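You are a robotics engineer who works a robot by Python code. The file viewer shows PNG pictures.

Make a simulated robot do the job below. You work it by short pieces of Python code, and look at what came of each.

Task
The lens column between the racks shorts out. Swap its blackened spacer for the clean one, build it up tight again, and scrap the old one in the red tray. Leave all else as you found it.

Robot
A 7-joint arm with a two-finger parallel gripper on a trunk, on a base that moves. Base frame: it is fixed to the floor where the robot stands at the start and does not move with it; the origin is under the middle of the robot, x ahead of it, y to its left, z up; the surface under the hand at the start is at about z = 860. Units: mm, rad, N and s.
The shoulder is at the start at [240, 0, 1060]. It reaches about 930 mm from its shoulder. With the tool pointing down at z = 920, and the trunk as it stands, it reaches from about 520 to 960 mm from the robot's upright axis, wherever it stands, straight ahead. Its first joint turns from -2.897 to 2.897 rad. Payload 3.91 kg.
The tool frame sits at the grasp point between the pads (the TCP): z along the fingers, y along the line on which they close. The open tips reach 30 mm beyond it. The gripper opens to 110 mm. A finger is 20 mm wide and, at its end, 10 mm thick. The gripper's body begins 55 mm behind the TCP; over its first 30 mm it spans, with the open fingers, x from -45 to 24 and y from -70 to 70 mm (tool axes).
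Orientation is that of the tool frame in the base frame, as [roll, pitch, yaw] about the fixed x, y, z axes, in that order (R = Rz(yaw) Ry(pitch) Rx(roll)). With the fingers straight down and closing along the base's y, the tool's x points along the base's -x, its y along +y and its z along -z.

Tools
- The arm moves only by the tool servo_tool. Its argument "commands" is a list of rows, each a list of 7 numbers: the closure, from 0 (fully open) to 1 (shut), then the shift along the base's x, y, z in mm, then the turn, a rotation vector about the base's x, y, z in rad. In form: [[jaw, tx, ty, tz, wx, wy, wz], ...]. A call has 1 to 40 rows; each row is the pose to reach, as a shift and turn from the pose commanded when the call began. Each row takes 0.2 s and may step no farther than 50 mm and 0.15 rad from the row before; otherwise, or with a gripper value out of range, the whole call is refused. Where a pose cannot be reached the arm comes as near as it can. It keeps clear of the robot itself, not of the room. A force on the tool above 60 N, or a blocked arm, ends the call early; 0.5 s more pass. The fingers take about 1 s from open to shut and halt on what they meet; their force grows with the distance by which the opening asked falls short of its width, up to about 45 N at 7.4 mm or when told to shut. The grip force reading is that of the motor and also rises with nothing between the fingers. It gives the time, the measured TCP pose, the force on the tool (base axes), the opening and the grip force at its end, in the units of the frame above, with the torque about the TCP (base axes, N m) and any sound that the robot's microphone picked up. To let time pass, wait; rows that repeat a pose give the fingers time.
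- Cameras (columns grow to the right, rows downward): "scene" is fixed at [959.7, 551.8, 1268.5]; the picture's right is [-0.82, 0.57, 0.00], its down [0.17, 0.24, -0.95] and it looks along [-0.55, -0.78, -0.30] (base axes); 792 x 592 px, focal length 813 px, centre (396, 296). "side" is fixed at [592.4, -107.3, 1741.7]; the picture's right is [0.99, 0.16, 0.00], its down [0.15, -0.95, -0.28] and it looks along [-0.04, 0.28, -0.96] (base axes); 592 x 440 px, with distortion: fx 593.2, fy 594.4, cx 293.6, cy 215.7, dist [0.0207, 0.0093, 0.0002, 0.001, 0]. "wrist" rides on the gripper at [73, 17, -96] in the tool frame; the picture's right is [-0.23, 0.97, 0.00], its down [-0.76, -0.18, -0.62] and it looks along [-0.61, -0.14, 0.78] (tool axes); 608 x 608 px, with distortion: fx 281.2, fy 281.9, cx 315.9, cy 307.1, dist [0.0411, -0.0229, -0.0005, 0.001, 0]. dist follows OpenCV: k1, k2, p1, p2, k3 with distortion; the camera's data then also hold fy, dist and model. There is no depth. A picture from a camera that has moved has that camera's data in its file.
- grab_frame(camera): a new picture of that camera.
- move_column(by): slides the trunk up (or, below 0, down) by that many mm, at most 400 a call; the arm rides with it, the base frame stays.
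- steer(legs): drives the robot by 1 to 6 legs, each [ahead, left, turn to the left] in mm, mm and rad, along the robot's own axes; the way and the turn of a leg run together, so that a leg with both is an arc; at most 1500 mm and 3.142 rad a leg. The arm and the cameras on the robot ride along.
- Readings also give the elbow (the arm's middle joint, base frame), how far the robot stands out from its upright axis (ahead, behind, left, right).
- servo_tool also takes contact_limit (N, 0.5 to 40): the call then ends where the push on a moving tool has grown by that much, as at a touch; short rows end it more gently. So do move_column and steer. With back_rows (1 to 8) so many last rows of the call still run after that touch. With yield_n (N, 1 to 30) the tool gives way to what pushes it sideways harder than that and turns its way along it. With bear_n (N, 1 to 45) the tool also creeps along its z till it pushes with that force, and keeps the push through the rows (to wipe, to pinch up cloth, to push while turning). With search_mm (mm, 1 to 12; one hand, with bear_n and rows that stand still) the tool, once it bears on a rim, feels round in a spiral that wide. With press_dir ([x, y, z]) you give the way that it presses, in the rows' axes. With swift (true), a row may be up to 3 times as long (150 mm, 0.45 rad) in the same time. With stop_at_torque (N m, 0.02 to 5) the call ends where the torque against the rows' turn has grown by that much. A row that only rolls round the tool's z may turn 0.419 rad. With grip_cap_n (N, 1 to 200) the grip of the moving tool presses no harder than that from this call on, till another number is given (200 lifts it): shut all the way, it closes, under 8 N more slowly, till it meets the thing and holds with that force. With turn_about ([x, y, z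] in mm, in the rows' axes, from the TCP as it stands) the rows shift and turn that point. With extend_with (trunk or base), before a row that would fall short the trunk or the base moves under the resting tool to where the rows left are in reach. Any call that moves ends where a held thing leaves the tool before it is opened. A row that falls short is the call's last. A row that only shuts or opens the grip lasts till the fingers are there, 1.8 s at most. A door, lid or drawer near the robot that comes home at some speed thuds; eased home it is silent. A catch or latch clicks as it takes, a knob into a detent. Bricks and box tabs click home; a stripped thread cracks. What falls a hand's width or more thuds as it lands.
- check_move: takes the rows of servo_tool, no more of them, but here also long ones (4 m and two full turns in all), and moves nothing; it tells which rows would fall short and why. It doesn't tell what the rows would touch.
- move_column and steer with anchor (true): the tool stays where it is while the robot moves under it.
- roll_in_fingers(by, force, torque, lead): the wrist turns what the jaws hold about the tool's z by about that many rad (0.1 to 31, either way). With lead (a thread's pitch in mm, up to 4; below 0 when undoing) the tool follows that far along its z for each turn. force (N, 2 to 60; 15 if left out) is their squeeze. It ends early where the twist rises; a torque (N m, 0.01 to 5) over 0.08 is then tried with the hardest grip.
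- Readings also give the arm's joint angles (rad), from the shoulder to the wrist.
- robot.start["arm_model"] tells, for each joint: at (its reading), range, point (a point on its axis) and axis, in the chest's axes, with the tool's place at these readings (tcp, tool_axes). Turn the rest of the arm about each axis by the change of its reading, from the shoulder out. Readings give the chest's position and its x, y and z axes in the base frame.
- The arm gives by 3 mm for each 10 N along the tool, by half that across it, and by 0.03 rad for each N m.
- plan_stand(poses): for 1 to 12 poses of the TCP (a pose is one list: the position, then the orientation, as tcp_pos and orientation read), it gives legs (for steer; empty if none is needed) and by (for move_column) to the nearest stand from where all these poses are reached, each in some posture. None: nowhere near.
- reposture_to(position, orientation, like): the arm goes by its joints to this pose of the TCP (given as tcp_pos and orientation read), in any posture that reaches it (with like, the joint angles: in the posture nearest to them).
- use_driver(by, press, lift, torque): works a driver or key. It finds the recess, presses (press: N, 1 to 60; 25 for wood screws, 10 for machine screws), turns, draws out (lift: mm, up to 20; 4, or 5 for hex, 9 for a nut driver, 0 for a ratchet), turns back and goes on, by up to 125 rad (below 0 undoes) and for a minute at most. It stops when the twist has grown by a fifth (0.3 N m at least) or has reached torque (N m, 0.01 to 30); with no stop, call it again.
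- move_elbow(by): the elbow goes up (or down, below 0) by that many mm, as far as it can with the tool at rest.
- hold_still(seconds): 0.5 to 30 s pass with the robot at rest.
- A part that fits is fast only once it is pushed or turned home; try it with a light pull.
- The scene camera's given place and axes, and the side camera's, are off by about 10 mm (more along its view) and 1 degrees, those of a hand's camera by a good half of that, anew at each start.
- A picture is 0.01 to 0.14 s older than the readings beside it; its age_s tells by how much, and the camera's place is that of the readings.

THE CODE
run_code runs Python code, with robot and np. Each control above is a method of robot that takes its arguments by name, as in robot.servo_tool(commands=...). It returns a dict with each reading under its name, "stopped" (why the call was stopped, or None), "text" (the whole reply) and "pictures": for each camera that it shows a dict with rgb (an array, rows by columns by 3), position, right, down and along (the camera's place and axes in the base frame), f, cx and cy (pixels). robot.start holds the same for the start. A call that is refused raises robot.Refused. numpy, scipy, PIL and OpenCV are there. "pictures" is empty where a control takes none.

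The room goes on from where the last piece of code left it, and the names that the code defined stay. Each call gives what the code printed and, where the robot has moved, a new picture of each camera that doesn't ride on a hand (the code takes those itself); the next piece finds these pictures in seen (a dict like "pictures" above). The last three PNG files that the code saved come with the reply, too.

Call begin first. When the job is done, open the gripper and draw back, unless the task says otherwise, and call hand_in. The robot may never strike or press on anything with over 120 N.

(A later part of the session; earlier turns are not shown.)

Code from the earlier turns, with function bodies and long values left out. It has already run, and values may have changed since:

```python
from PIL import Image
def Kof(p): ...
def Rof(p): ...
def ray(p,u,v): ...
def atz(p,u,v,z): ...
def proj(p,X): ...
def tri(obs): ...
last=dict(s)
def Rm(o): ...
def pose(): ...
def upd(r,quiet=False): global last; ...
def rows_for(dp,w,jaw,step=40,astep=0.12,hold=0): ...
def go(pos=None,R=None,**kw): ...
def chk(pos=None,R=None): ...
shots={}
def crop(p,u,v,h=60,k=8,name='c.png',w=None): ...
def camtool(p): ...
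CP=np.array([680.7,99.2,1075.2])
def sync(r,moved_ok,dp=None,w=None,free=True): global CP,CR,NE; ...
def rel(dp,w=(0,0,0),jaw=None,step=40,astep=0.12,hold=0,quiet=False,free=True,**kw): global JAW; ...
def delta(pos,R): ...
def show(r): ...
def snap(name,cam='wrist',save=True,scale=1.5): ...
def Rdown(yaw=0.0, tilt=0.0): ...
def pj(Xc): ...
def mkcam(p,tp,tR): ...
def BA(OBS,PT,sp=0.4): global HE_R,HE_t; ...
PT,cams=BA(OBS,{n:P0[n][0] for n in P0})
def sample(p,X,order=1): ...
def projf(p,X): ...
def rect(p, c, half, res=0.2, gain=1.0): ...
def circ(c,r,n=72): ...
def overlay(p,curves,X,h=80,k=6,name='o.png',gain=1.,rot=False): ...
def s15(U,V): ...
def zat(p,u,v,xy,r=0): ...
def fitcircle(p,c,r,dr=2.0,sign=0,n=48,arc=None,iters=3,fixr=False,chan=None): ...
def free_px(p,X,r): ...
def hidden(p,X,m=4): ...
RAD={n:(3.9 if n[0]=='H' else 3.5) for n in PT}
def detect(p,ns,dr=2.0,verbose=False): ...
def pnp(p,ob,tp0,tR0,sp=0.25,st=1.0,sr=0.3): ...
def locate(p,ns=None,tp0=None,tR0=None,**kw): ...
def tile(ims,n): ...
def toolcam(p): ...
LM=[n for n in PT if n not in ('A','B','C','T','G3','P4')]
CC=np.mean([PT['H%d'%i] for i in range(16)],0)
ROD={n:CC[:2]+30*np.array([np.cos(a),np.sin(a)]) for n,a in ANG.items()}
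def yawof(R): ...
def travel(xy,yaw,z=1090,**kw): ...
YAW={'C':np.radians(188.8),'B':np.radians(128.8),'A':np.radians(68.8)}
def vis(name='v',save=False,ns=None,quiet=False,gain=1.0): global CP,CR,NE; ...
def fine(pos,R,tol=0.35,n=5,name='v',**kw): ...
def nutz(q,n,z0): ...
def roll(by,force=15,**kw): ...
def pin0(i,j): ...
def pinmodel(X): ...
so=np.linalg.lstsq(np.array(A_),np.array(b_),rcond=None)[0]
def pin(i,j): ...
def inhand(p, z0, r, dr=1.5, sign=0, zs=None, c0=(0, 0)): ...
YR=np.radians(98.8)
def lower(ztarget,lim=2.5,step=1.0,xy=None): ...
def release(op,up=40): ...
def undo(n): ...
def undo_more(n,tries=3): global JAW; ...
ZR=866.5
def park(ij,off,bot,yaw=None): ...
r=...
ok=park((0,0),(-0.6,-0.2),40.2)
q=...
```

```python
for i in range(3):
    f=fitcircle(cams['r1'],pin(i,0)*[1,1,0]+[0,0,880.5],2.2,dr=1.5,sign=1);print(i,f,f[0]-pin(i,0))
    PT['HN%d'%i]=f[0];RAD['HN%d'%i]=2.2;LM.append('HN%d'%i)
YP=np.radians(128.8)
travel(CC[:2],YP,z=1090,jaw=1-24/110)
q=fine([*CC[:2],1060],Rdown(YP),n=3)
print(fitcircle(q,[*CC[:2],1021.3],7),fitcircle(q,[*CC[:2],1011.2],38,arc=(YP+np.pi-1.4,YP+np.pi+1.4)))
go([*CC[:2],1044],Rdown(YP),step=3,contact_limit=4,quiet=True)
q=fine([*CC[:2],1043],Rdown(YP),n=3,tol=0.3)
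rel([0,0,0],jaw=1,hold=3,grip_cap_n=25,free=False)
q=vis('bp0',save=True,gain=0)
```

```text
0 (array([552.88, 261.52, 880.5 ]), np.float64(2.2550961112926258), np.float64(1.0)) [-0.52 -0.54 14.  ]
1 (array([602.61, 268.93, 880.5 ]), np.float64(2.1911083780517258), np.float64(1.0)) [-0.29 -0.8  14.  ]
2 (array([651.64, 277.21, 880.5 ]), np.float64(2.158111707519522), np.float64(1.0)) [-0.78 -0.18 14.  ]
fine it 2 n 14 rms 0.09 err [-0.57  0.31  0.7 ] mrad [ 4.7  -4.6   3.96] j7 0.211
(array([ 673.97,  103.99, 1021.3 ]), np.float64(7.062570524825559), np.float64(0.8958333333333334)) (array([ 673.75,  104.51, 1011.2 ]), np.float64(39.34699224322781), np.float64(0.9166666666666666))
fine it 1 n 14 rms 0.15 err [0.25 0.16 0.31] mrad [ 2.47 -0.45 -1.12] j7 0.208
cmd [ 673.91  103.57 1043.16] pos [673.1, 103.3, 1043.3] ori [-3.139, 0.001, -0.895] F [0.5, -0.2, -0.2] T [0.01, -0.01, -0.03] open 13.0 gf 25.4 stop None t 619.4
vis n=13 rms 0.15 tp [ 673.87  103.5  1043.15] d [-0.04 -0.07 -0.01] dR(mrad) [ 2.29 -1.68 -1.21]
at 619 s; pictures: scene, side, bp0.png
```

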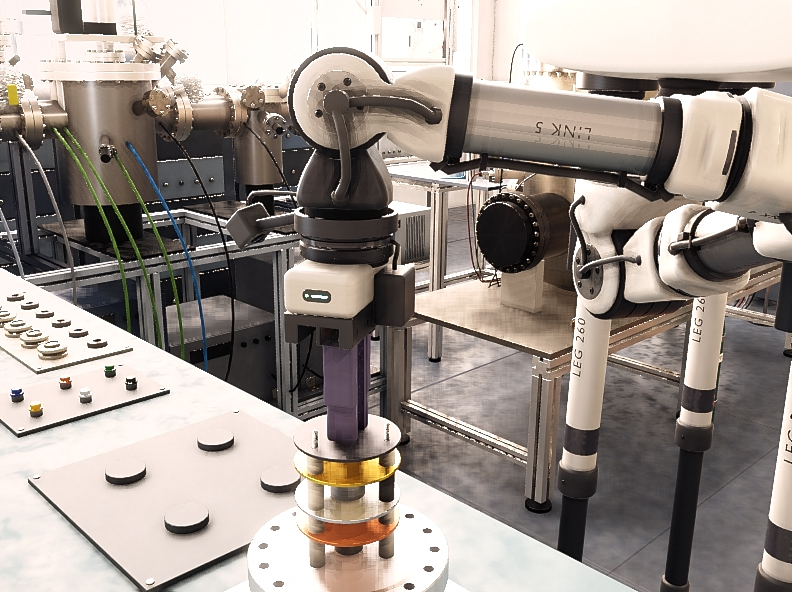

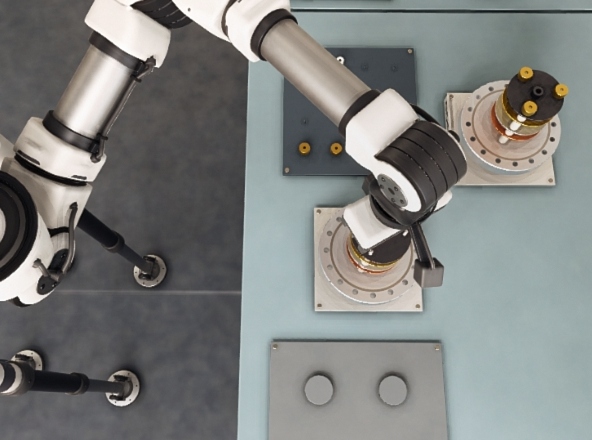

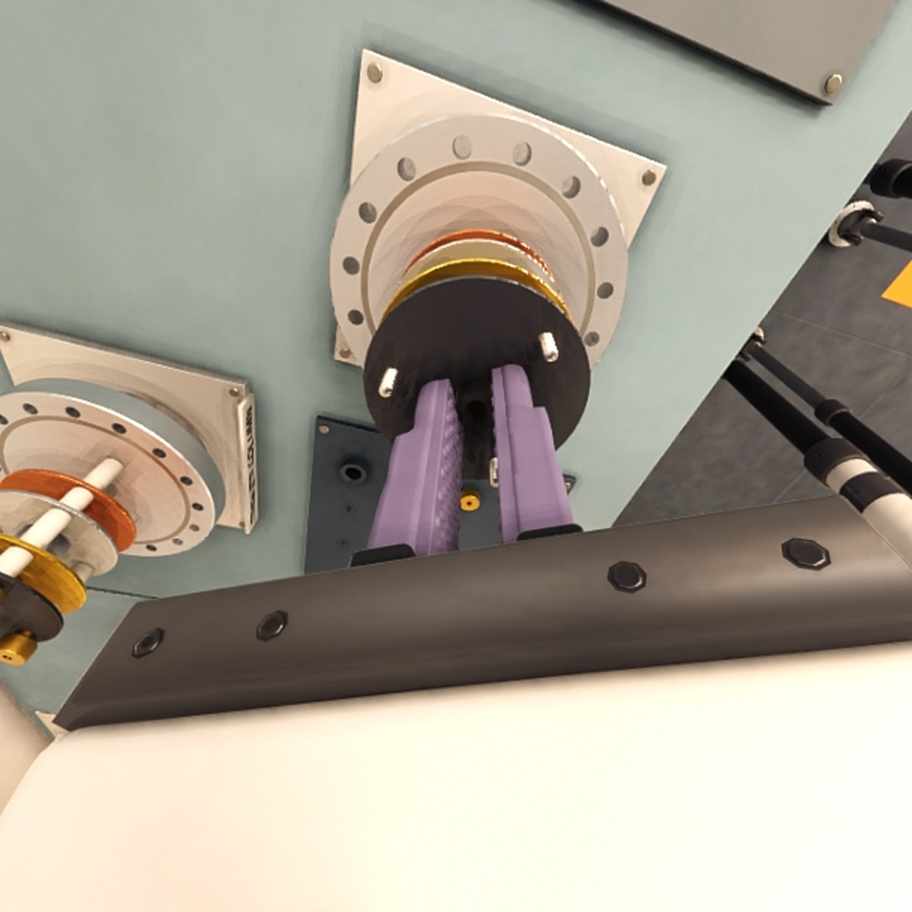

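```python
r=rel([0,0,20],step=1,contact_limit=6,free=False)
q=vis('bp1',save=True,gain=0.5)
p=snap('sc','scene',save=False);crop(p,347,430,h=50,w=65,k=8,name='c.png')
def trect(p,z,half=45,res=0.1,gain=1.):
    # tool frame view: up = tool +x (camera side), right = tool +y
    q=toolcam(p);g=np.arange(-half,half+1e-6,res);Y,X=np.meshgrid(g,-g)
    return np.clip(sample(q,np.stack([X,Y,0*X+z],-1),3)*gain,0,255).astype(np.uint8)
Image.fromarray(trect(shots['bp1'],32,gain=2.5)).save('r.png')
```

```text
cmd [ 673.91  103.57 1063.16] pos [674.3, 104.0, 1062.9] ori [-3.139, 0.001, -0.895] F [-0.6, 0.4, -1.5] T [-0.03, 0.02, -0.01] open 13.0 gf 25.3 stop None t 623.6
vis n=16 rms 0.16 tp [ 674.59  103.81 1062.4 ] d [ 0.68  0.24 -0.76] dR(mrad) [ 2.37 -1.5  -1.04]
at 624 s; pictures: scene, side, bp1.png, c.png, r.png
```

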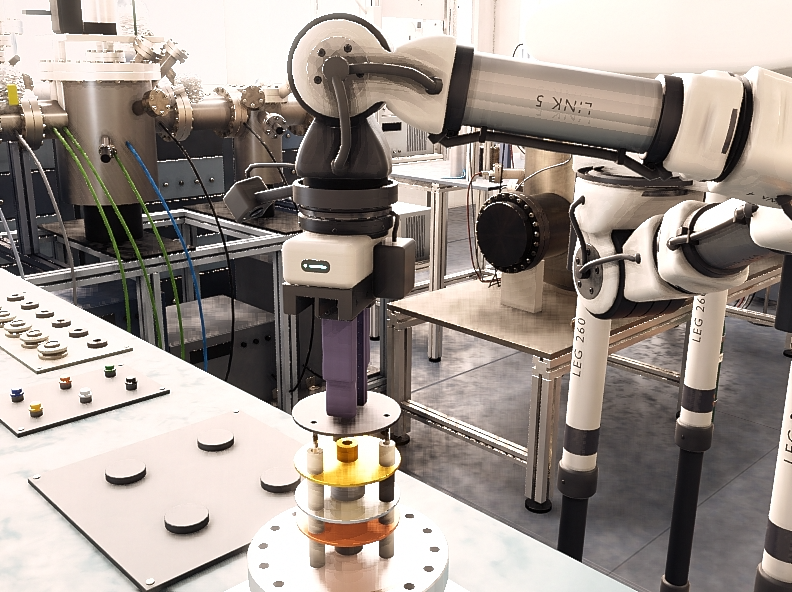

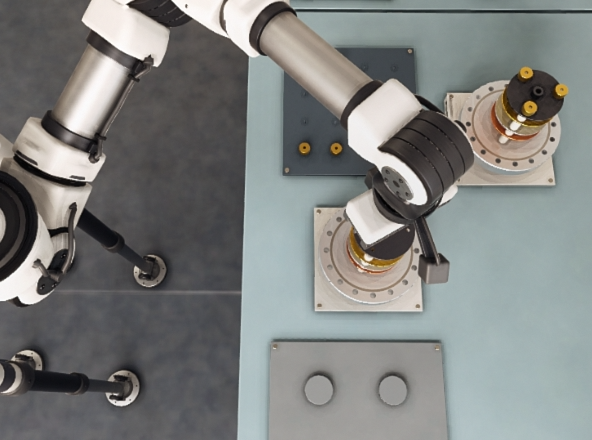

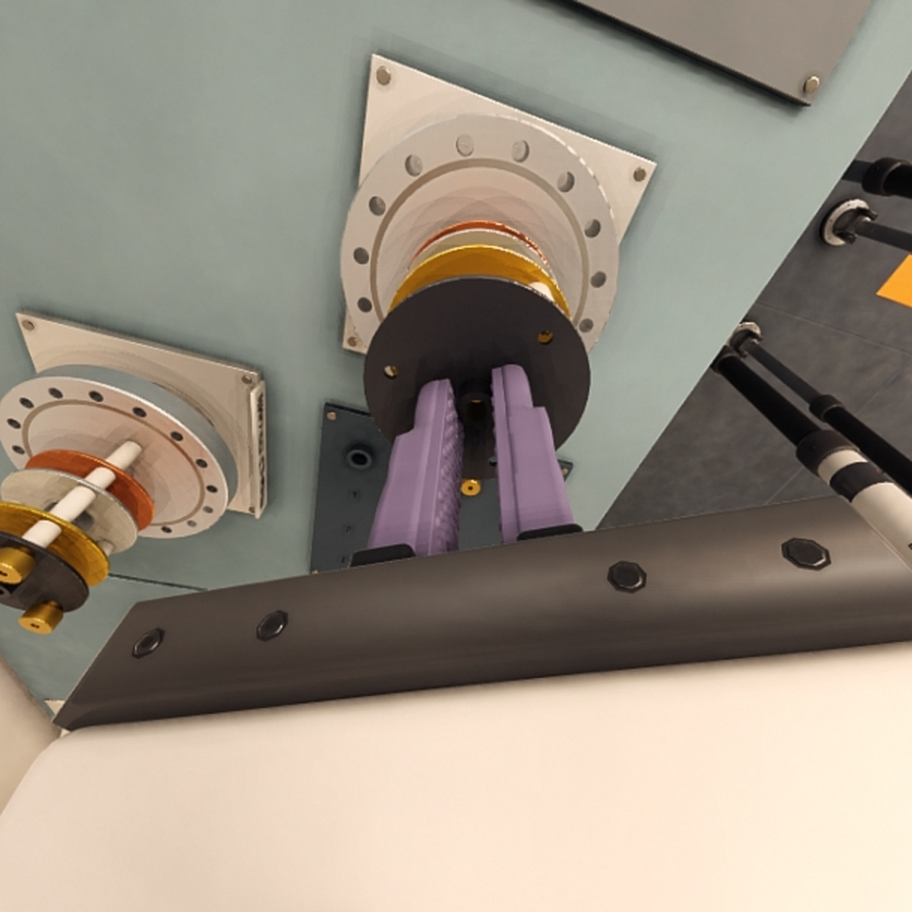

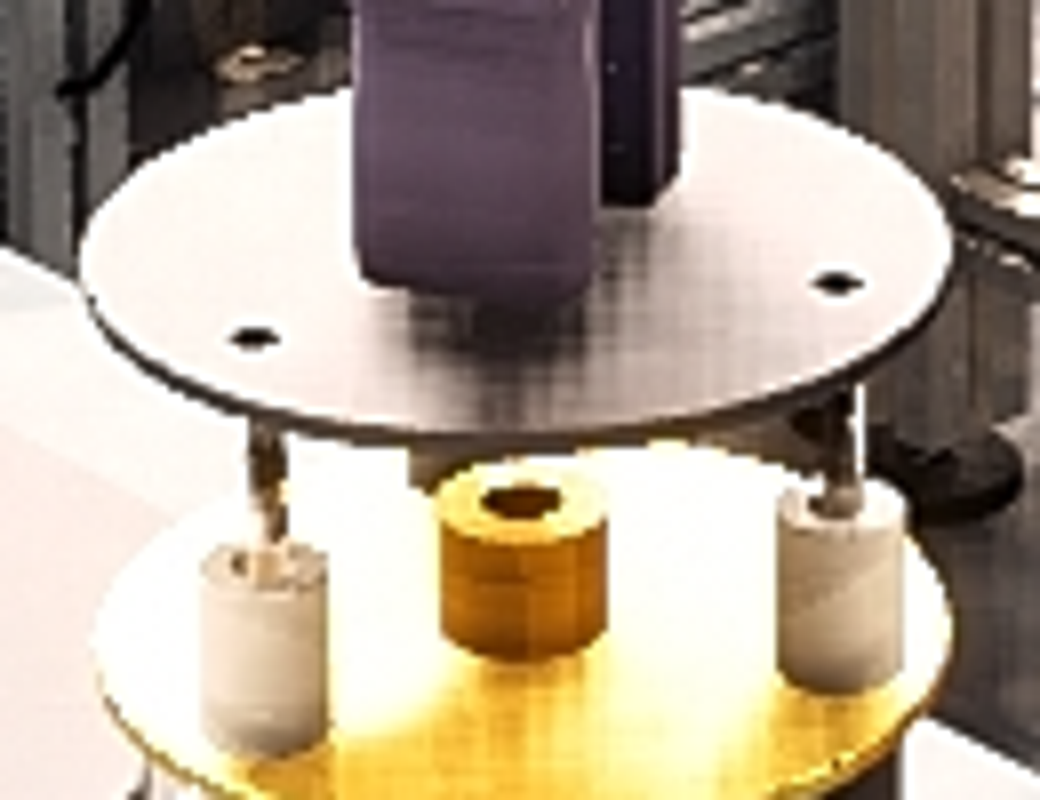

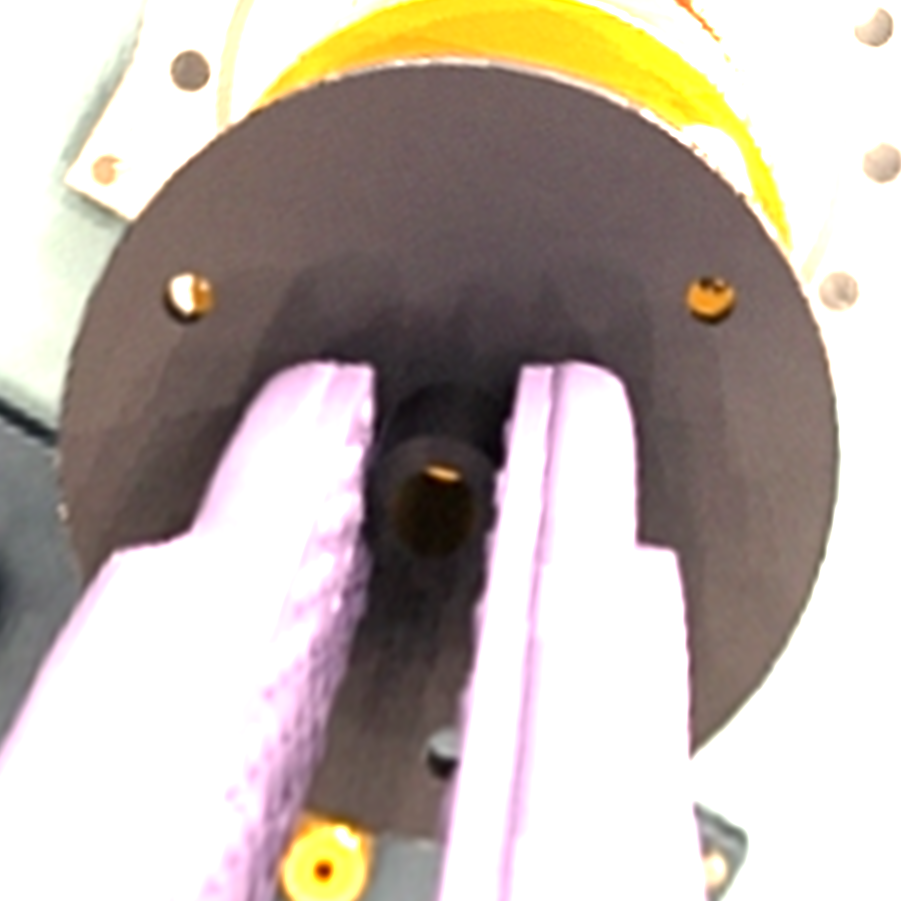

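```python
def set_plate(P,bot):
    R=Rdown(YP);xy=PT[P][:2]
    travel(xy,YP,z=1090)
    fine([*xy,980],R,tol=0.7,n=2)
    fine([*xy,873.8+bot+10],R,tol=0.6,n=2)
    r=lower(873.8+bot-4,xy=xy,lim=3)
    q=vis('v',save=False);h=q['tp'][2]-bot-873.8;print('bottom above pedestal',h)
    return abs(h)<2.5 and (r['stopped'] is not None or r['contact_force'][2]>1.0)
ok=set_plate('P2',34.1);print(ok)
if ok:
    BP_pose=(cams['v']['tp'].copy(),cams['v']['tR'].copy());shots['bp2']=shots['v']
    release(26,40);q=vis('bp3',save=True,ns=[n for n in LM if n!='P2'])
```

```text
fine it 1 n 4 rms 0.29 err [ 0.29  0.11 -0.01] mrad [ 3.99 -0.09 -2.78] j7 -0.119
fine it 1 n 3 rms 0.16 err [0.54 0.14 0.03] mrad [-5.65  1.08  0.25] j7 -0.14
cmd [731.5 -82.9 908.7] pos [731.5, -82.9, 908.7] ori [3.138, -0.001, -0.896] F [0.6, 0.8, 0.3] T [0.03, -0.01, -0.01] open 13.0 gf 25.9 stop stopped in row 13: the force on the tool changed by as much as was asked; the commanded pose now lies on the row's line, as far along as the tool got t 632.0
vis n=2 rms 0.02 tp [731.91 -82.99 907.8 ] d [ 0.41 -0.09 -0.9 ] dR(mrad) [ 0.62 -1.7   1.83]
bottom above pedestal -0.10181328221153763
True
vis n=2 rms 0.03 tp [732.49 -82.74 947.39] d [ 0.24  0.16 -1.31] dR(mrad) [-0.24 -1.67  2.57]
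at 635 s; pictures: scene, side, bp3.png
```

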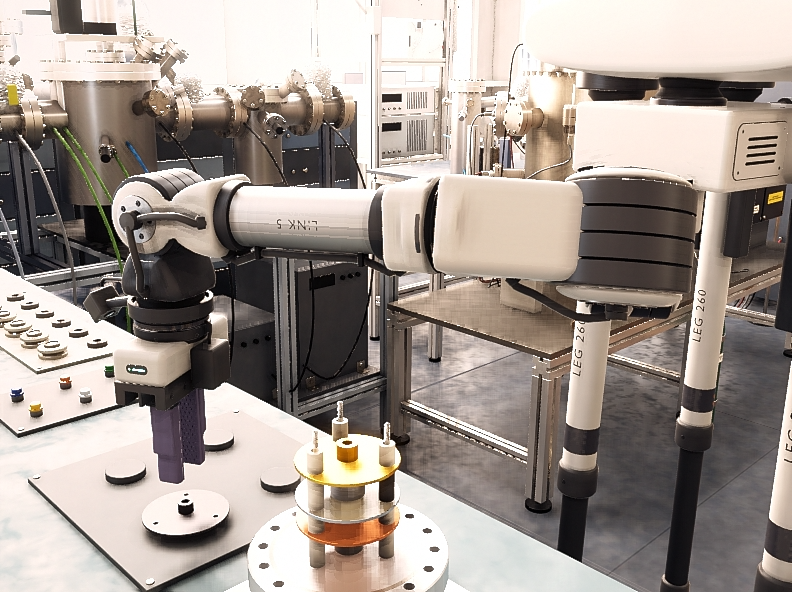

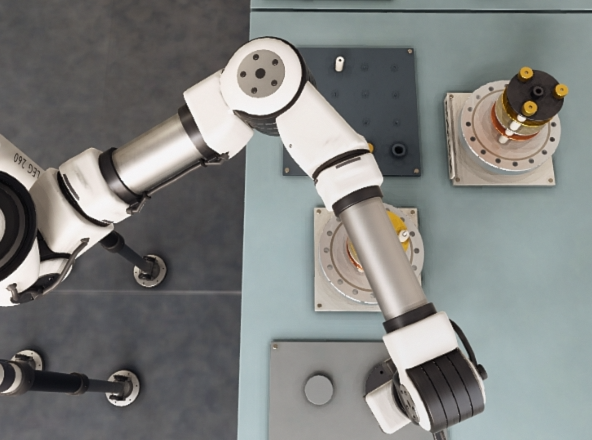

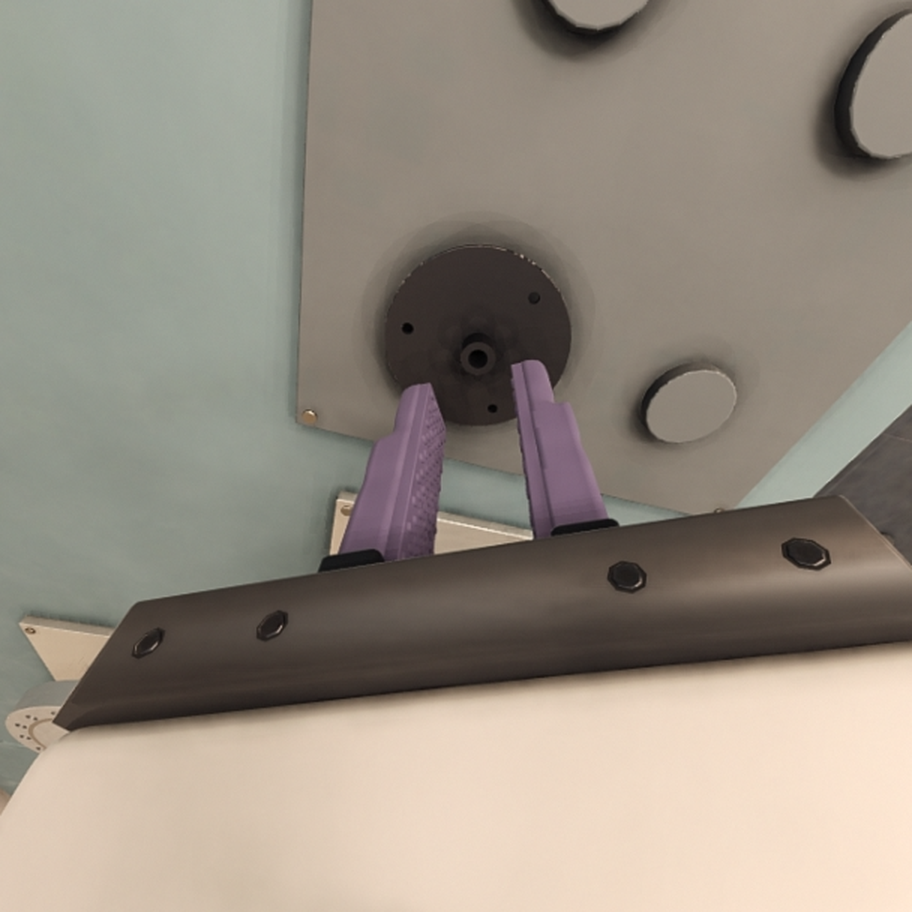

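```python
LM.remove('P2');print(last['elbow'])
def take_off(n,ztop,zbot,tip,cap=15,yaw=None):
    yaw=YAW[n] if yaw is None else yaw
    R=Rdown(yaw)
    travel(ROD[n],yaw,z=1090,jaw=1-21/110)
    q=fine([*ROD[n],1064],R,n=2,tol=0.5)
    r=go([*ROD[n],tip+31],R,step=3,contact_limit=4,quiet=True)
    assert r['stopped'] is None
    q=fine([*ROD[n],tip+30],R,n=3,tol=0.3)
    r=rel([0,0,0],jaw=1,hold=3,grip_cap_n=cap,free=False)
    q=vis('v',gain=0.5);zt=q['tp'][2]-ztop;zb=q['tp'][2]-zbot
    up=1025+5-zbot
    r=rel([0,0,up],step=max(1.5,up/38),contact_limit=5,free=False)
    q=vis('s'+n,save=True,gain=0.5)
    a=inhand(shots['s'+n],zt,2.4,dr=1.2,sign=1);b=inhand(shots['s'+n],zt,5.8)
    print('zt',zt,'zb',zb,a,b)
    return a,zt,zb,r
a,zt,zb,r=take_off('C',1009,993,997)
overlay(toolcam(shots['sC']),[circ(a[0],a[1],16),circ(a[0],5.8,24),circ([a[0][0],a[0][1],zb],5.8,24)],[0,0,25],h=35,k=12)
```

```text
[516.9, 205.5, 1158.3]
fine it 1 n 21 rms 0.21 err [-0.4   0.14 -0.58] mrad [-3.86  0.62  2.72] j7 -0.777
fine it 2 n 21 rms 0.23 err [ 0.11  0.02 -0.05] mrad [ 0.37 -3.57 -2.5 ] j7 -0.792
cmd [ 703.49  108.09 1026.98] pos [703.2, 109.1, 1027.0] ori [3.14, -0.005, 0.15] F [0.3, 0.0, 0.9] T [0.03, 0.0, 0.01] open 11.1 gf 13.4 stop None t 647.0
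vis n=22 rms 0.23 tp [ 703.58  108.24 1026.97] d [ 0.1   0.15 -0.01] dR(mrad) [-0.48 -0.73 -0.94]
cmd [ 703.53  108.16 1063.97] pos [703.7, 107.6, 1063.2] ori [3.14, -0.005, 0.15] F [0.3, 0.3, -0.6] T [0.0, 0.0, -0.02] open 11.1 gf 13.8 stop None t 652.4
vis n=21 rms 0.18 tp [ 703.79  107.84 1064.14] d [ 0.25 -0.32  0.17] dR(mrad) [ 0.33 -0.91 -0.65]
zt 17.967945607203546 zb 33.967945607203546 (array([-0.68,  0.  , 17.97]), np.float64(2.701152099380627), np.float64(0.9375)) (array([-0.3 , -0.4 , 17.97]), np.float64(5.5975420042445965), np.float64(0.8125))
at 652 s; pictures: scene, side, sC.png, o.png
```

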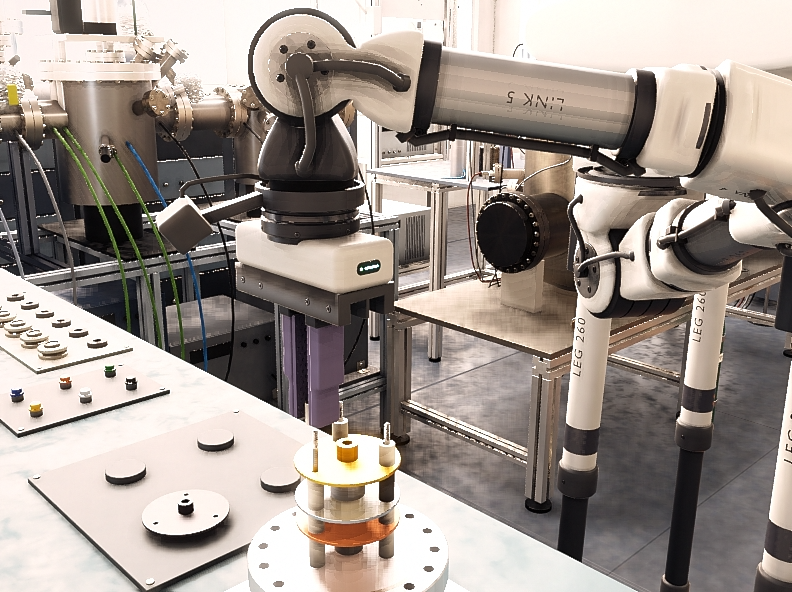

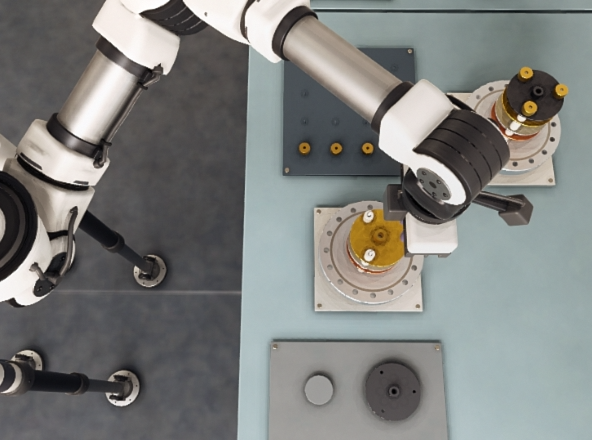

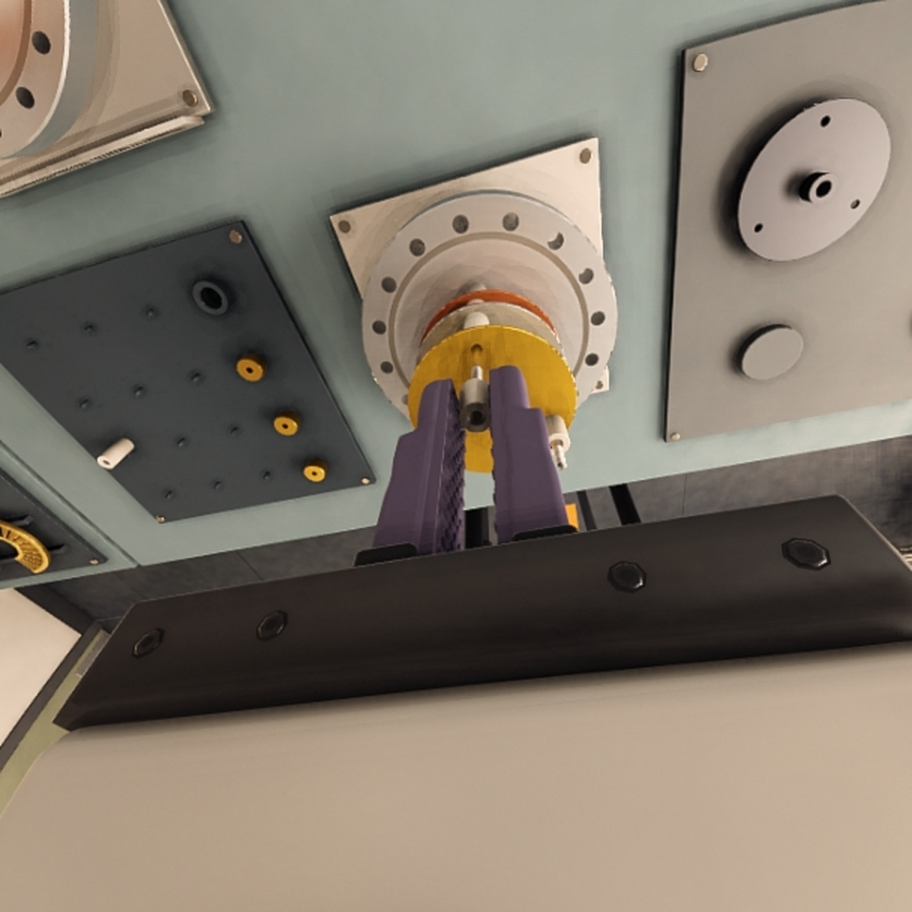

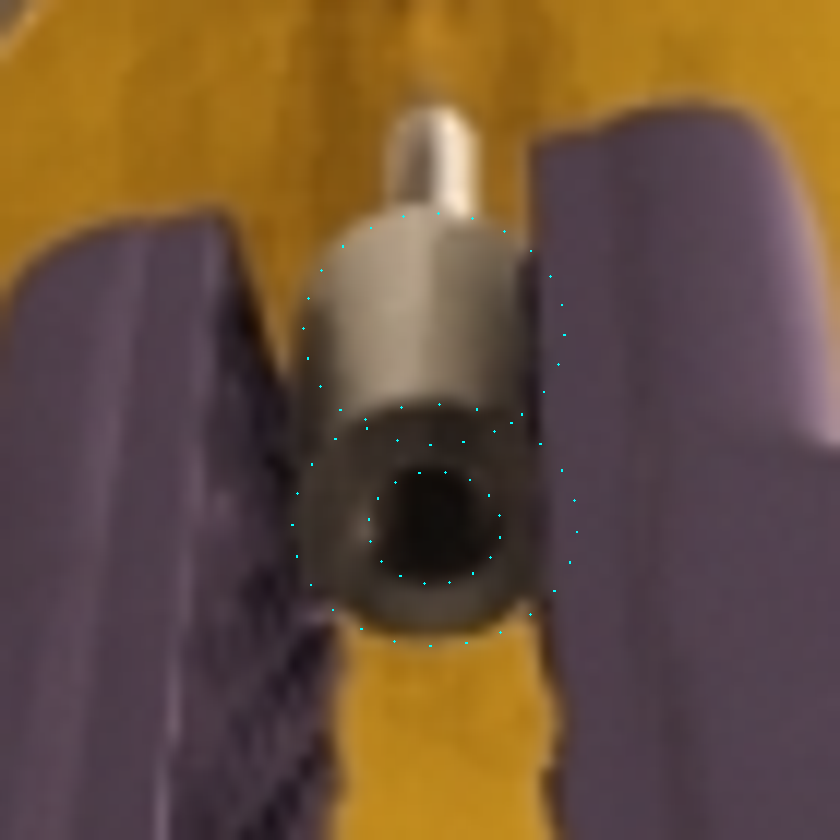

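```python
ok=park((2,1),(-0.4,-0.1),34.0);print(ok)
if ok:
    release(22,45);q=vis('v',save=True)
```

```text
fine it 1 n 6 rms 0.35 err [0.01 0.08 0.69] mrad [-0.51 -1.72  0.9 ] j7 1.248
fine it 3 n 5 rms 0.19 err [ 0.45 -0.37  0.33] mrad [ 1.34 -0.49  1.78] j7 1.237
cmd [646.4 326.1 905.4] pos [646.4, 326.1, 905.4] ori [3.139, 0.0, -1.419] F [0.5, -0.1, 0.0] T [-0.03, -0.01, -0.01] open 11.1 gf 13.7 stop stopped in row 9: the force on the tool changed by as much as was asked; the commanded pose now lies on the row's line, as far along as the tool got t 663.0
vis n=5 rms 0.24 tp [645.28 326.6  906.48] d [-1.12  0.5   1.08] dR(mrad) [-1.1  -5.12  3.4 ]
bottom above rack 5.980529708042809
False
at 663 s; pictures: scene, side
```

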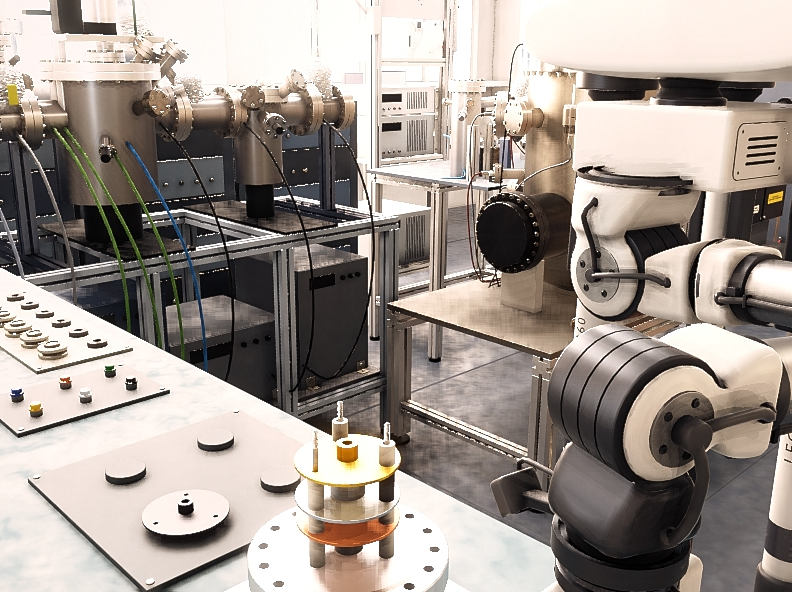

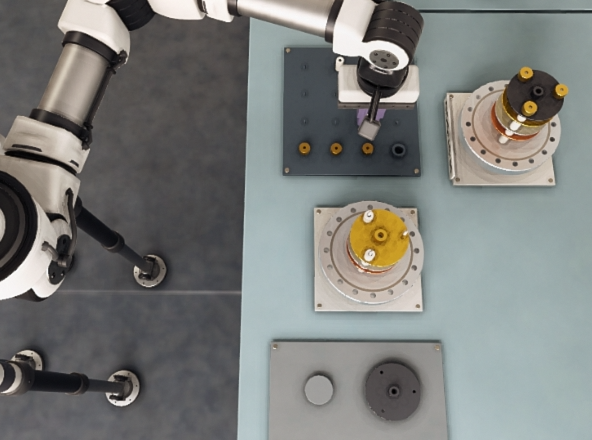

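```python
q=cams['v'];ob=detect(q,LM);print({n:(projf(q,PT[n])[0]-ob[n]) for n in ob})
print(inhand(shots['v'],18,2.6,dr=1.2,sign=1))
rel([0,0,35],step=5,quiet=True,hold=1)
q=vis('v2',save=True)
ims=[]
for k,ij in [('v',(3,1)),('v',(1,1)),('v',(0,1)),('v2',(3,1)),('v2',(2,1)),('v2',(1,1))]:
    X=pin(*ij);ims.append(overlay(cams[k],pinmodel(X),X,h=14,k=12,name=None,gain=2.5))
tile(ims,3).save('t.png')
```

```text
{'D1': array([-0.06, -0.32]), 'K': array([0.17, 0.65]), 'HN0': array([-0.04, -0.12]), 'HN1': array([-0.04,  0.04]), 'HN2': array([0.02, 0.04])}
(array([ 0.18, -0.09, 18.  ]), np.float64(2.348090197377611), np.float64(1.0))
vis n=5 rms 0.14 tp [645.32 326.62 940.64] d [ 0.04  0.02 -0.84] dR(mrad) [1.14 0.66 0.25]
at 665 s; pictures: scene, side, v2.png, t.png
```

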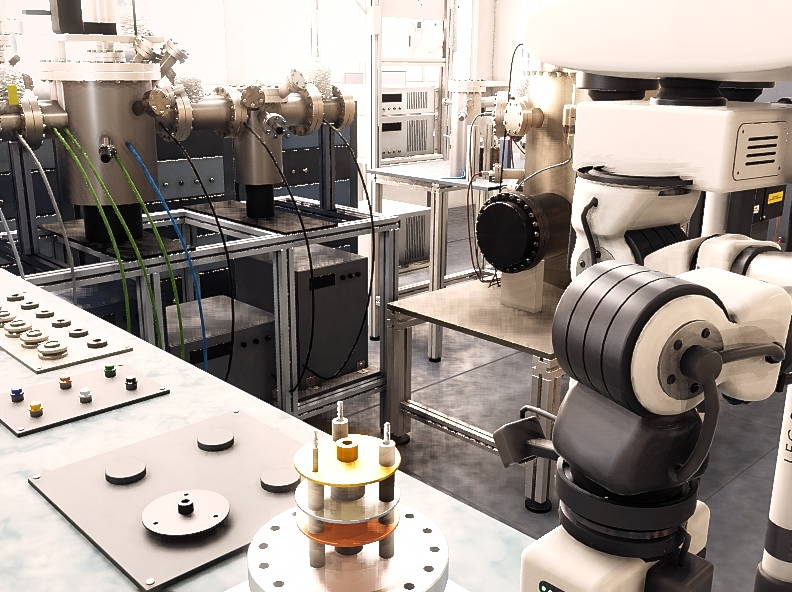

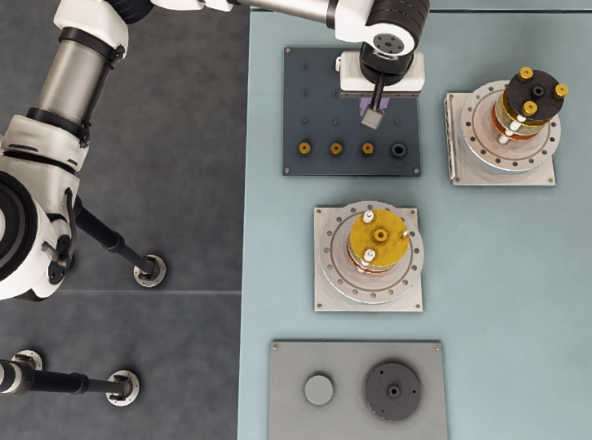

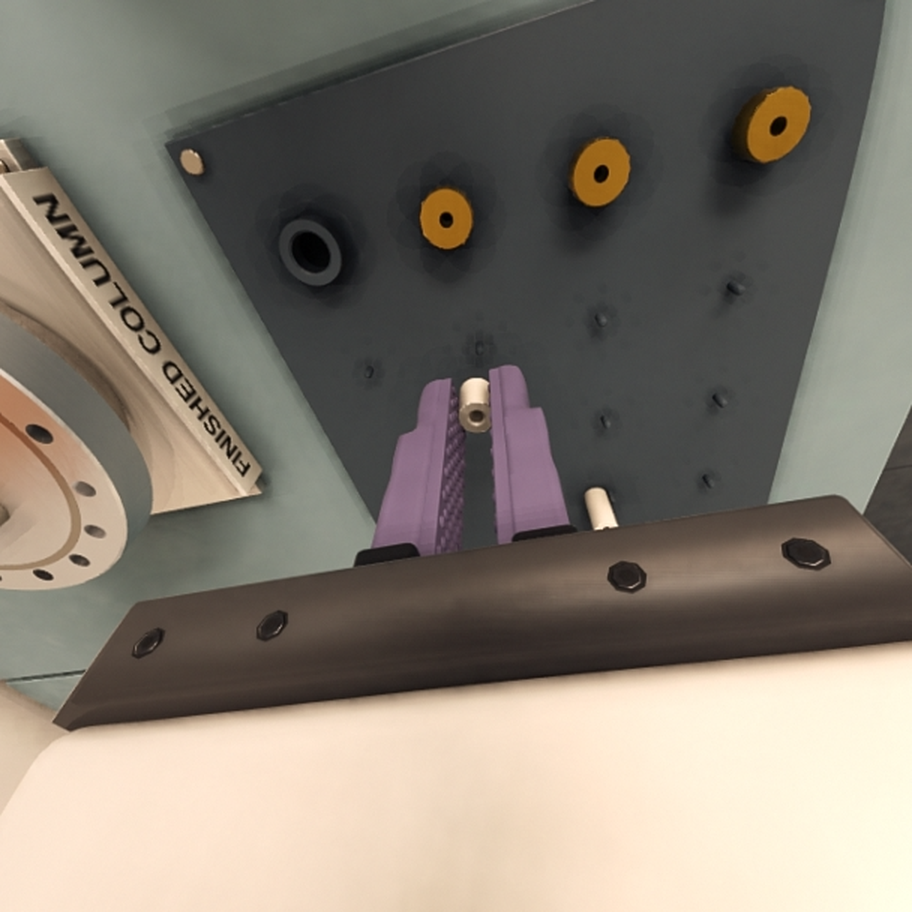

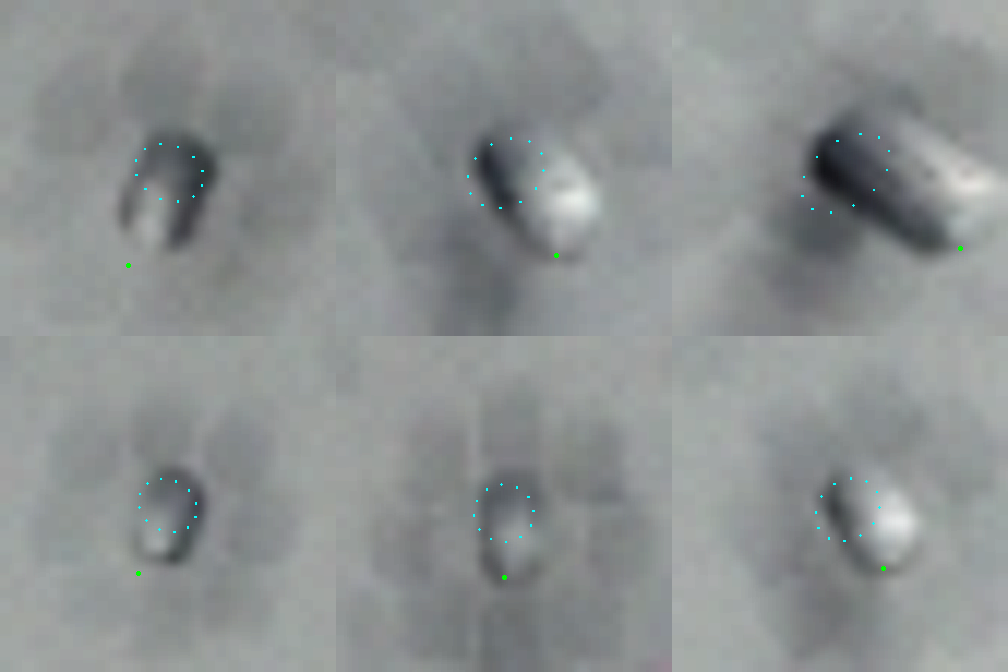

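```python
so[0]-=0.45;so[1]-=0.55
def seat(xy,R,ztcp,hover,lim=2.5,tries=4,tolz=1.8,name='v'):
    # lower to ztcp (seated height); on an early touch lift, realign, retry
    for k in range(tries):
        fine([*xy,ztcp+hover],R,tol=0.3,n=5)
        r=lower(ztcp-3.5,xy=xy,lim=lim)
        q=vis(name,save=False,quiet=True);h=q['tp'][2]-ztcp;print('height over seat %.2f'%h,'xy err',q['tp'][:2]-xy,'n',q['n'])
        if abs(h)<tolz and (r['stopped'] is not None or r['contact_force'][2]>1.0): return True
        if h<0: return False
        rel([0,0,max(2,hover-h)],step=2,quiet=True)
    return False
def park(ij,off,bot,yaw=None,zt=None):
    yaw=YR if yaw is None else yaw
    R=Rdown(yaw);X=pin(*ij);xy=X[:2]-(R@[off[0],off[1],0])[:2]
    if np.linalg.norm(CP[:2]-xy)>10:
        travel(xy,yaw,z=1090)
        fine([*xy,max(950,ZR+bot+45)],R,tol=0.6,n=2)
    if zt is not None:
        a=inhand(snap('v',save=False),zt,2.4,dr=1.2,sign=1);print('in hand',a)
        if a is not None and a[2]>0.8 and abs(a[1]-2.35)<0.35: xy=X[:2]-(R@[a[0][0],a[0][1],0])[:2]
    return seat(xy,R,ZR+bot,11)
ok=park((2,1),(0.1,-0.1),34.0,zt=18);print(ok)
if ok:
    release(22,45);q=vis('v',save=True)
```

```text
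in hand (array([ 0.22, -0.05, 18.  ]), np.float64(2.369931215367276), np.float64(1.0))
fine it 3 n 5 rms 0.14 err [ 0.02  0.08 -0.27] mrad [0.08 4.28 1.95] j7 1.239
cmd [645.  325.7 898.4] pos [645.0, 325.7, 898.4] ori [3.133, -0.001, -1.418] F [0.0, 0.7, -0.4] T [0.02, 0.0, -0.01] open 11.1 gf 13.8 stop stopped in row 14: the force on the tool changed by as much as was asked; the commanded pose now lies on the row's line, as far along as the tool got t 670.8
height over seat -0.99 xy err [ 0.45 -0.57] n 5
True
vis n=5 rms 0.17 tp [643.88 326.38 943.87] d [-0.79  0.39 -0.64] dR(mrad) [1.44 1.01 0.18]
at 675 s; pictures: scene, side, v.png
```

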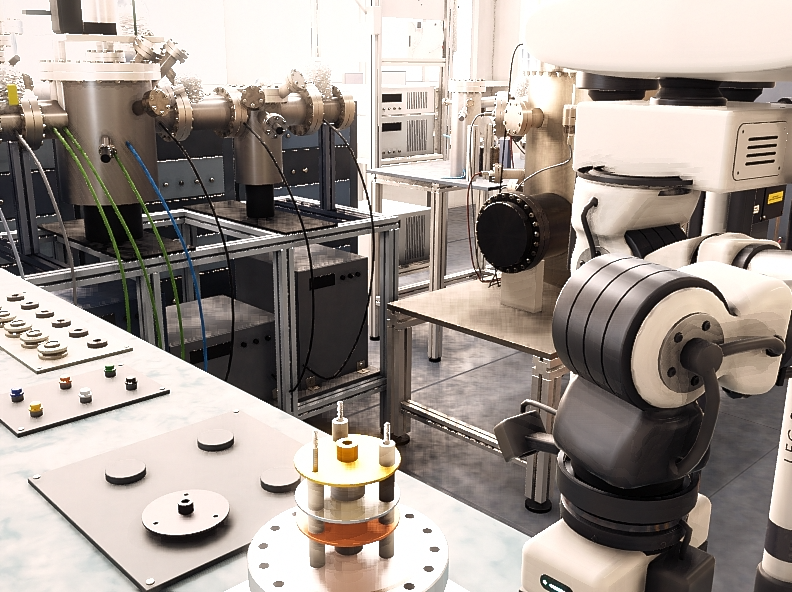

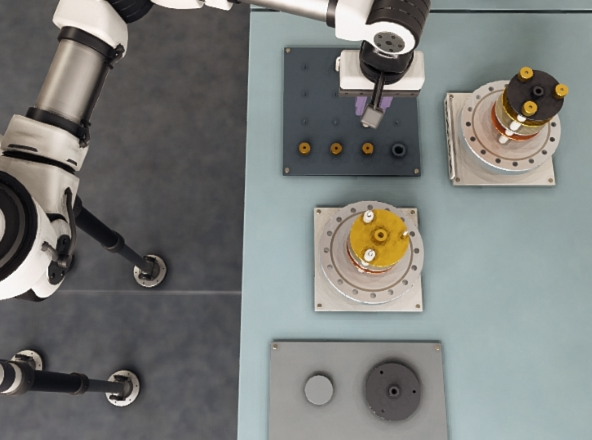

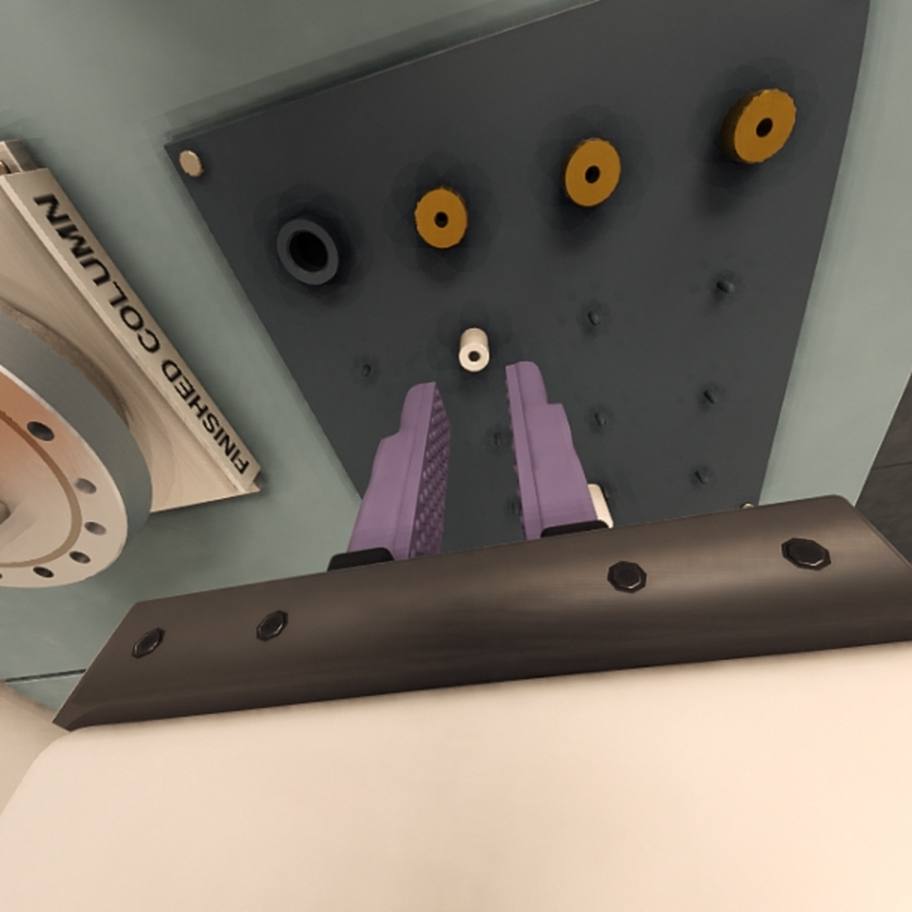

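```python
ZR=866.0
for n,ij in [('A',(1,1)),('B',(0,1))]:
    a,zt,zb,r=take_off(n,1009,993,997)
    assert r['stopped'] is None and 10<r['opening']<12.5
    ok=park(ij,(0,0),zb,zt=zt);print(n,ok)
    if not ok: break
    release(22,45);q=vis('r2',save=True)
```

```text
fine it 1 n 18 rms 0.13 err [ 0.06 -0.37 -0.34] mrad [ 1.36 -2.25 -3.1 ] j7 1.157
fine it 2 n 18 rms 0.15 err [0.21 1.17 0.1 ] mrad [-5.61  1.9   5.76] j7 1.143
cmd [ 663.04   76.1  1027.05] pos [662.1, 76.4, 1027.0] ori [3.14, -0.007, -1.934] F [0.3, -0.4, -0.5] T [-0.01, 0.01, 0.0] open 10.3 gf 22.4 stop None t 686.5
vis n=18 rms 0.15 tp [ 663.11   76.69 1027.01] d [ 0.07  0.59 -0.03] dR(mrad) [-2.87  0.7   2.83]
cmd [ 663.07   76.4  1064.03] pos [663.3, 76.0, 1064.1] ori [3.14, -0.007, -1.934] F [-0.4, 0.6, -0.5] T [0.02, 0.04, 0.0] open 10.3 gf 22.3 stop None t 691.8
vis n=17 rms 0.13 tp [ 662.99   75.7  1064.31] d [-0.09 -0.7   0.28] dR(mrad) [-2.16  0.94  1.34]
zt 18.013270307970743 zb 34.01327030797074 (array([ 1.42, -0.07, 18.01]), np.float64(2.3978363521958146), np.float64(1.0)) (array([ 0.8 , -0.22, 18.01]), np.float64(5.633467967298169), np.float64(0.7291666666666666))
fine it 1 n 5 rms 0.16 err [-0.23 -0.67  0.46] mrad [ 1.64 -1.32  0.87] j7 1.222
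in hand (array([ 1.39, -0.03, 18.01]), np.float64(2.363113365446225), np.float64(1.0))
fine it 4 n 4 rms 0.07 err [ 0.16  0.42 -0.1 ] mrad [-2.63  0.96 -3.66] j7 1.225
cmd [593.6 321.  904. ] pos [593.6, 321.0, 904.0] ori [3.138, -0.002, -1.423] F [1.1, -0.1, -0.3] T [-0.01, -0.02, -0.04] open 10.3 gf 22.3 stop stopped in row 11: the force on the tool changed by as much as was asked; the commanded pose now lies on the row's line, as far along as the tool got t 701.7
height over seat 3.05 xy err [-0.4  -0.05] n 4
fine it 4 n 4 rms 0.06 err [-0.29 -0.5  -0.45] mrad [ 0.89 -1.66  0.52] j7 1.216
cmd [593.7 320.2 899.4] pos [593.7, 320.2, 899.4] ori [3.139, 0.001, -1.419] F [-0.9, -0.7, 0.5] T [-0.03, 0.01, 0.0] open 10.3 gf 22.7 stop stopped in row 13: the force on the tool changed by as much as was asked; the commanded pose now lies on the row's line, as far along as the tool got t 708.5
height over seat -0.49 xy err [0.25 0.14] n 4
A True
vis n=5 rms 0.10 tp [594.6  321.29 944.63] d [-0.2   1.09  0.11] dR(mrad) [ 1.62  0.59 -0.34]
fine it 1 n 11 rms 0.09 err [-0.41  0.02 -0.11] mrad [-5.09  1.56 -1.83] j7 0.276
fine it 2 n 10 rms 0.15 err [-0.6  -0.48 -0.26] mrad [ 2.86 -3.3  -1.09] j7 0.251
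cmd [ 654.68  126.63 1026.87] pos [654.2, 126.4, 1026.2] ori [-3.137, 0.001, -0.895] F [-0.7, 0.0, -0.1] T [0.06, 0.0, 0.0] open 10.9 gf 20.8 stop None t 724.3
vis n=10 rms 0.18 tp [ 654.48  126.45 1026.81] d [-0.2  -0.18 -0.06] dR(mrad) [ 1.35 -1.7  -1.09]
cmd [ 654.58  126.54 1063.84] pos [654.0, 126.1, 1063.0] ori [-3.137, 0.001, -0.895] F [0.2, -0.2, 0.3] T [-0.01, -0.02, 0.01] open 10.5 gf 19.2 stop None t 729.7
vis n=10 rms 0.09 tp [ 654.84  126.31 1063.23] d [ 0.26 -0.23 -0.61] dR(mrad) [ 1.3   0.06 -0.67]
zt 17.81143785491804 zb 33.81143785491804 (array([ 0.32, -0.19, 17.81]), np.float64(2.3415870814476776), np.float64(0.9583333333333334)) (array([-0.18, -0.55, 17.81]), np.float64(5.543529255317684), np.float64(0.5625))
fine it 1 n 5 rms 0.24 err [-0.75  0.09  0.28] mrad [ 1.59 -5.03  1.99] j7 1.204
in hand (array([ 0.34, -0.07, 17.81]), np.float64(2.373753324105849), np.float64(1.0))
fine it 4 n 4 rms 0.28 err [ 0.11 -0.17  0.82] mrad [0.56 9.49 2.52] j7 1.199
cmd [545.1 311.6 902.3] pos [545.1, 311.6, 902.3] ori [3.133, -0.002, -1.415] F [2.9, -0.4, 0.8] T [0.01, -0.06, 0.0] open 10.5 gf 19.9 stop stopped in row 10: the force on the tool changed by as much as was asked; the commanded pose now lies on the row's line, as far along as the tool got t 739.0
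height over seat 2.01 xy err [0.06 0.12] n 4
fine it 4 n 4 rms 0.26 err [ 0.39 -0.46 -0.31] mrad [0.61 5.03 1.73] j7 1.197
cmd [544.2 312.5 904.7] pos [544.2, 312.5, 904.7] ori [3.136, -0.001, -1.419] F [0.4, -0.2, 0.4] T [0.01, 0.0, 0.02] open 10.5 gf 19.8 stop stopped in row 9: the force on the tool changed by as much as was asked; the commanded pose now lies on the row's line, as far along as the tool got t 745.5
height over seat 5.39 xy err [ 0.09 -0.02] n 4
fine it 0 n 4 rms 0.27 err [ 0.09 -0.1  -0.34] mrad [0.47 4.02 1.23] j7 1.199
cmd [545.5 312.1 906.2] pos [545.5, 312.1, 906.2] ori [3.136, -0.001, -1.419] F [0.3, 0.1, -0.1] T [-0.03, -0.01, 0.01] open 10.5 gf 19.6 stop stopped in row 7: the force on the tool changed by as much as was asked; the commanded pose now lies on the row's line, as far along as the tool got t 748.7
height over seat 6.04 xy err [-0.39  0.22] n 4
fine it 1 n 4 rms 0.23 err [ 0.13 -0.05 -0.09] mrad [-3.79 -4.46  1.35] j7 1.203
cmd [544.8 311.7 899.2] pos [544.8, 311.7, 899.2] ori [-3.139, -0.007, -1.417] F [1.0, -0.1, 0.4] T [-0.04, -0.02, -0.02] open 10.5 gf 19.2 stop stopped in row 15: the force on the tool changed by as much as was asked; the commanded pose now lies on the row's line, as far along as the tool got t 754.1
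height over seat -0.69 xy err [0.23 0.55] n 4
B True
vis n=5 rms 0.20 tp [544.75 311.72 943.72] d [-0.64 -0.17 -0.4 ] dR(mrad) [-0.95 -1.79  0.7 ]
at 758 s; pictures: scene, side, sA.png, sB.png, r2.png
```

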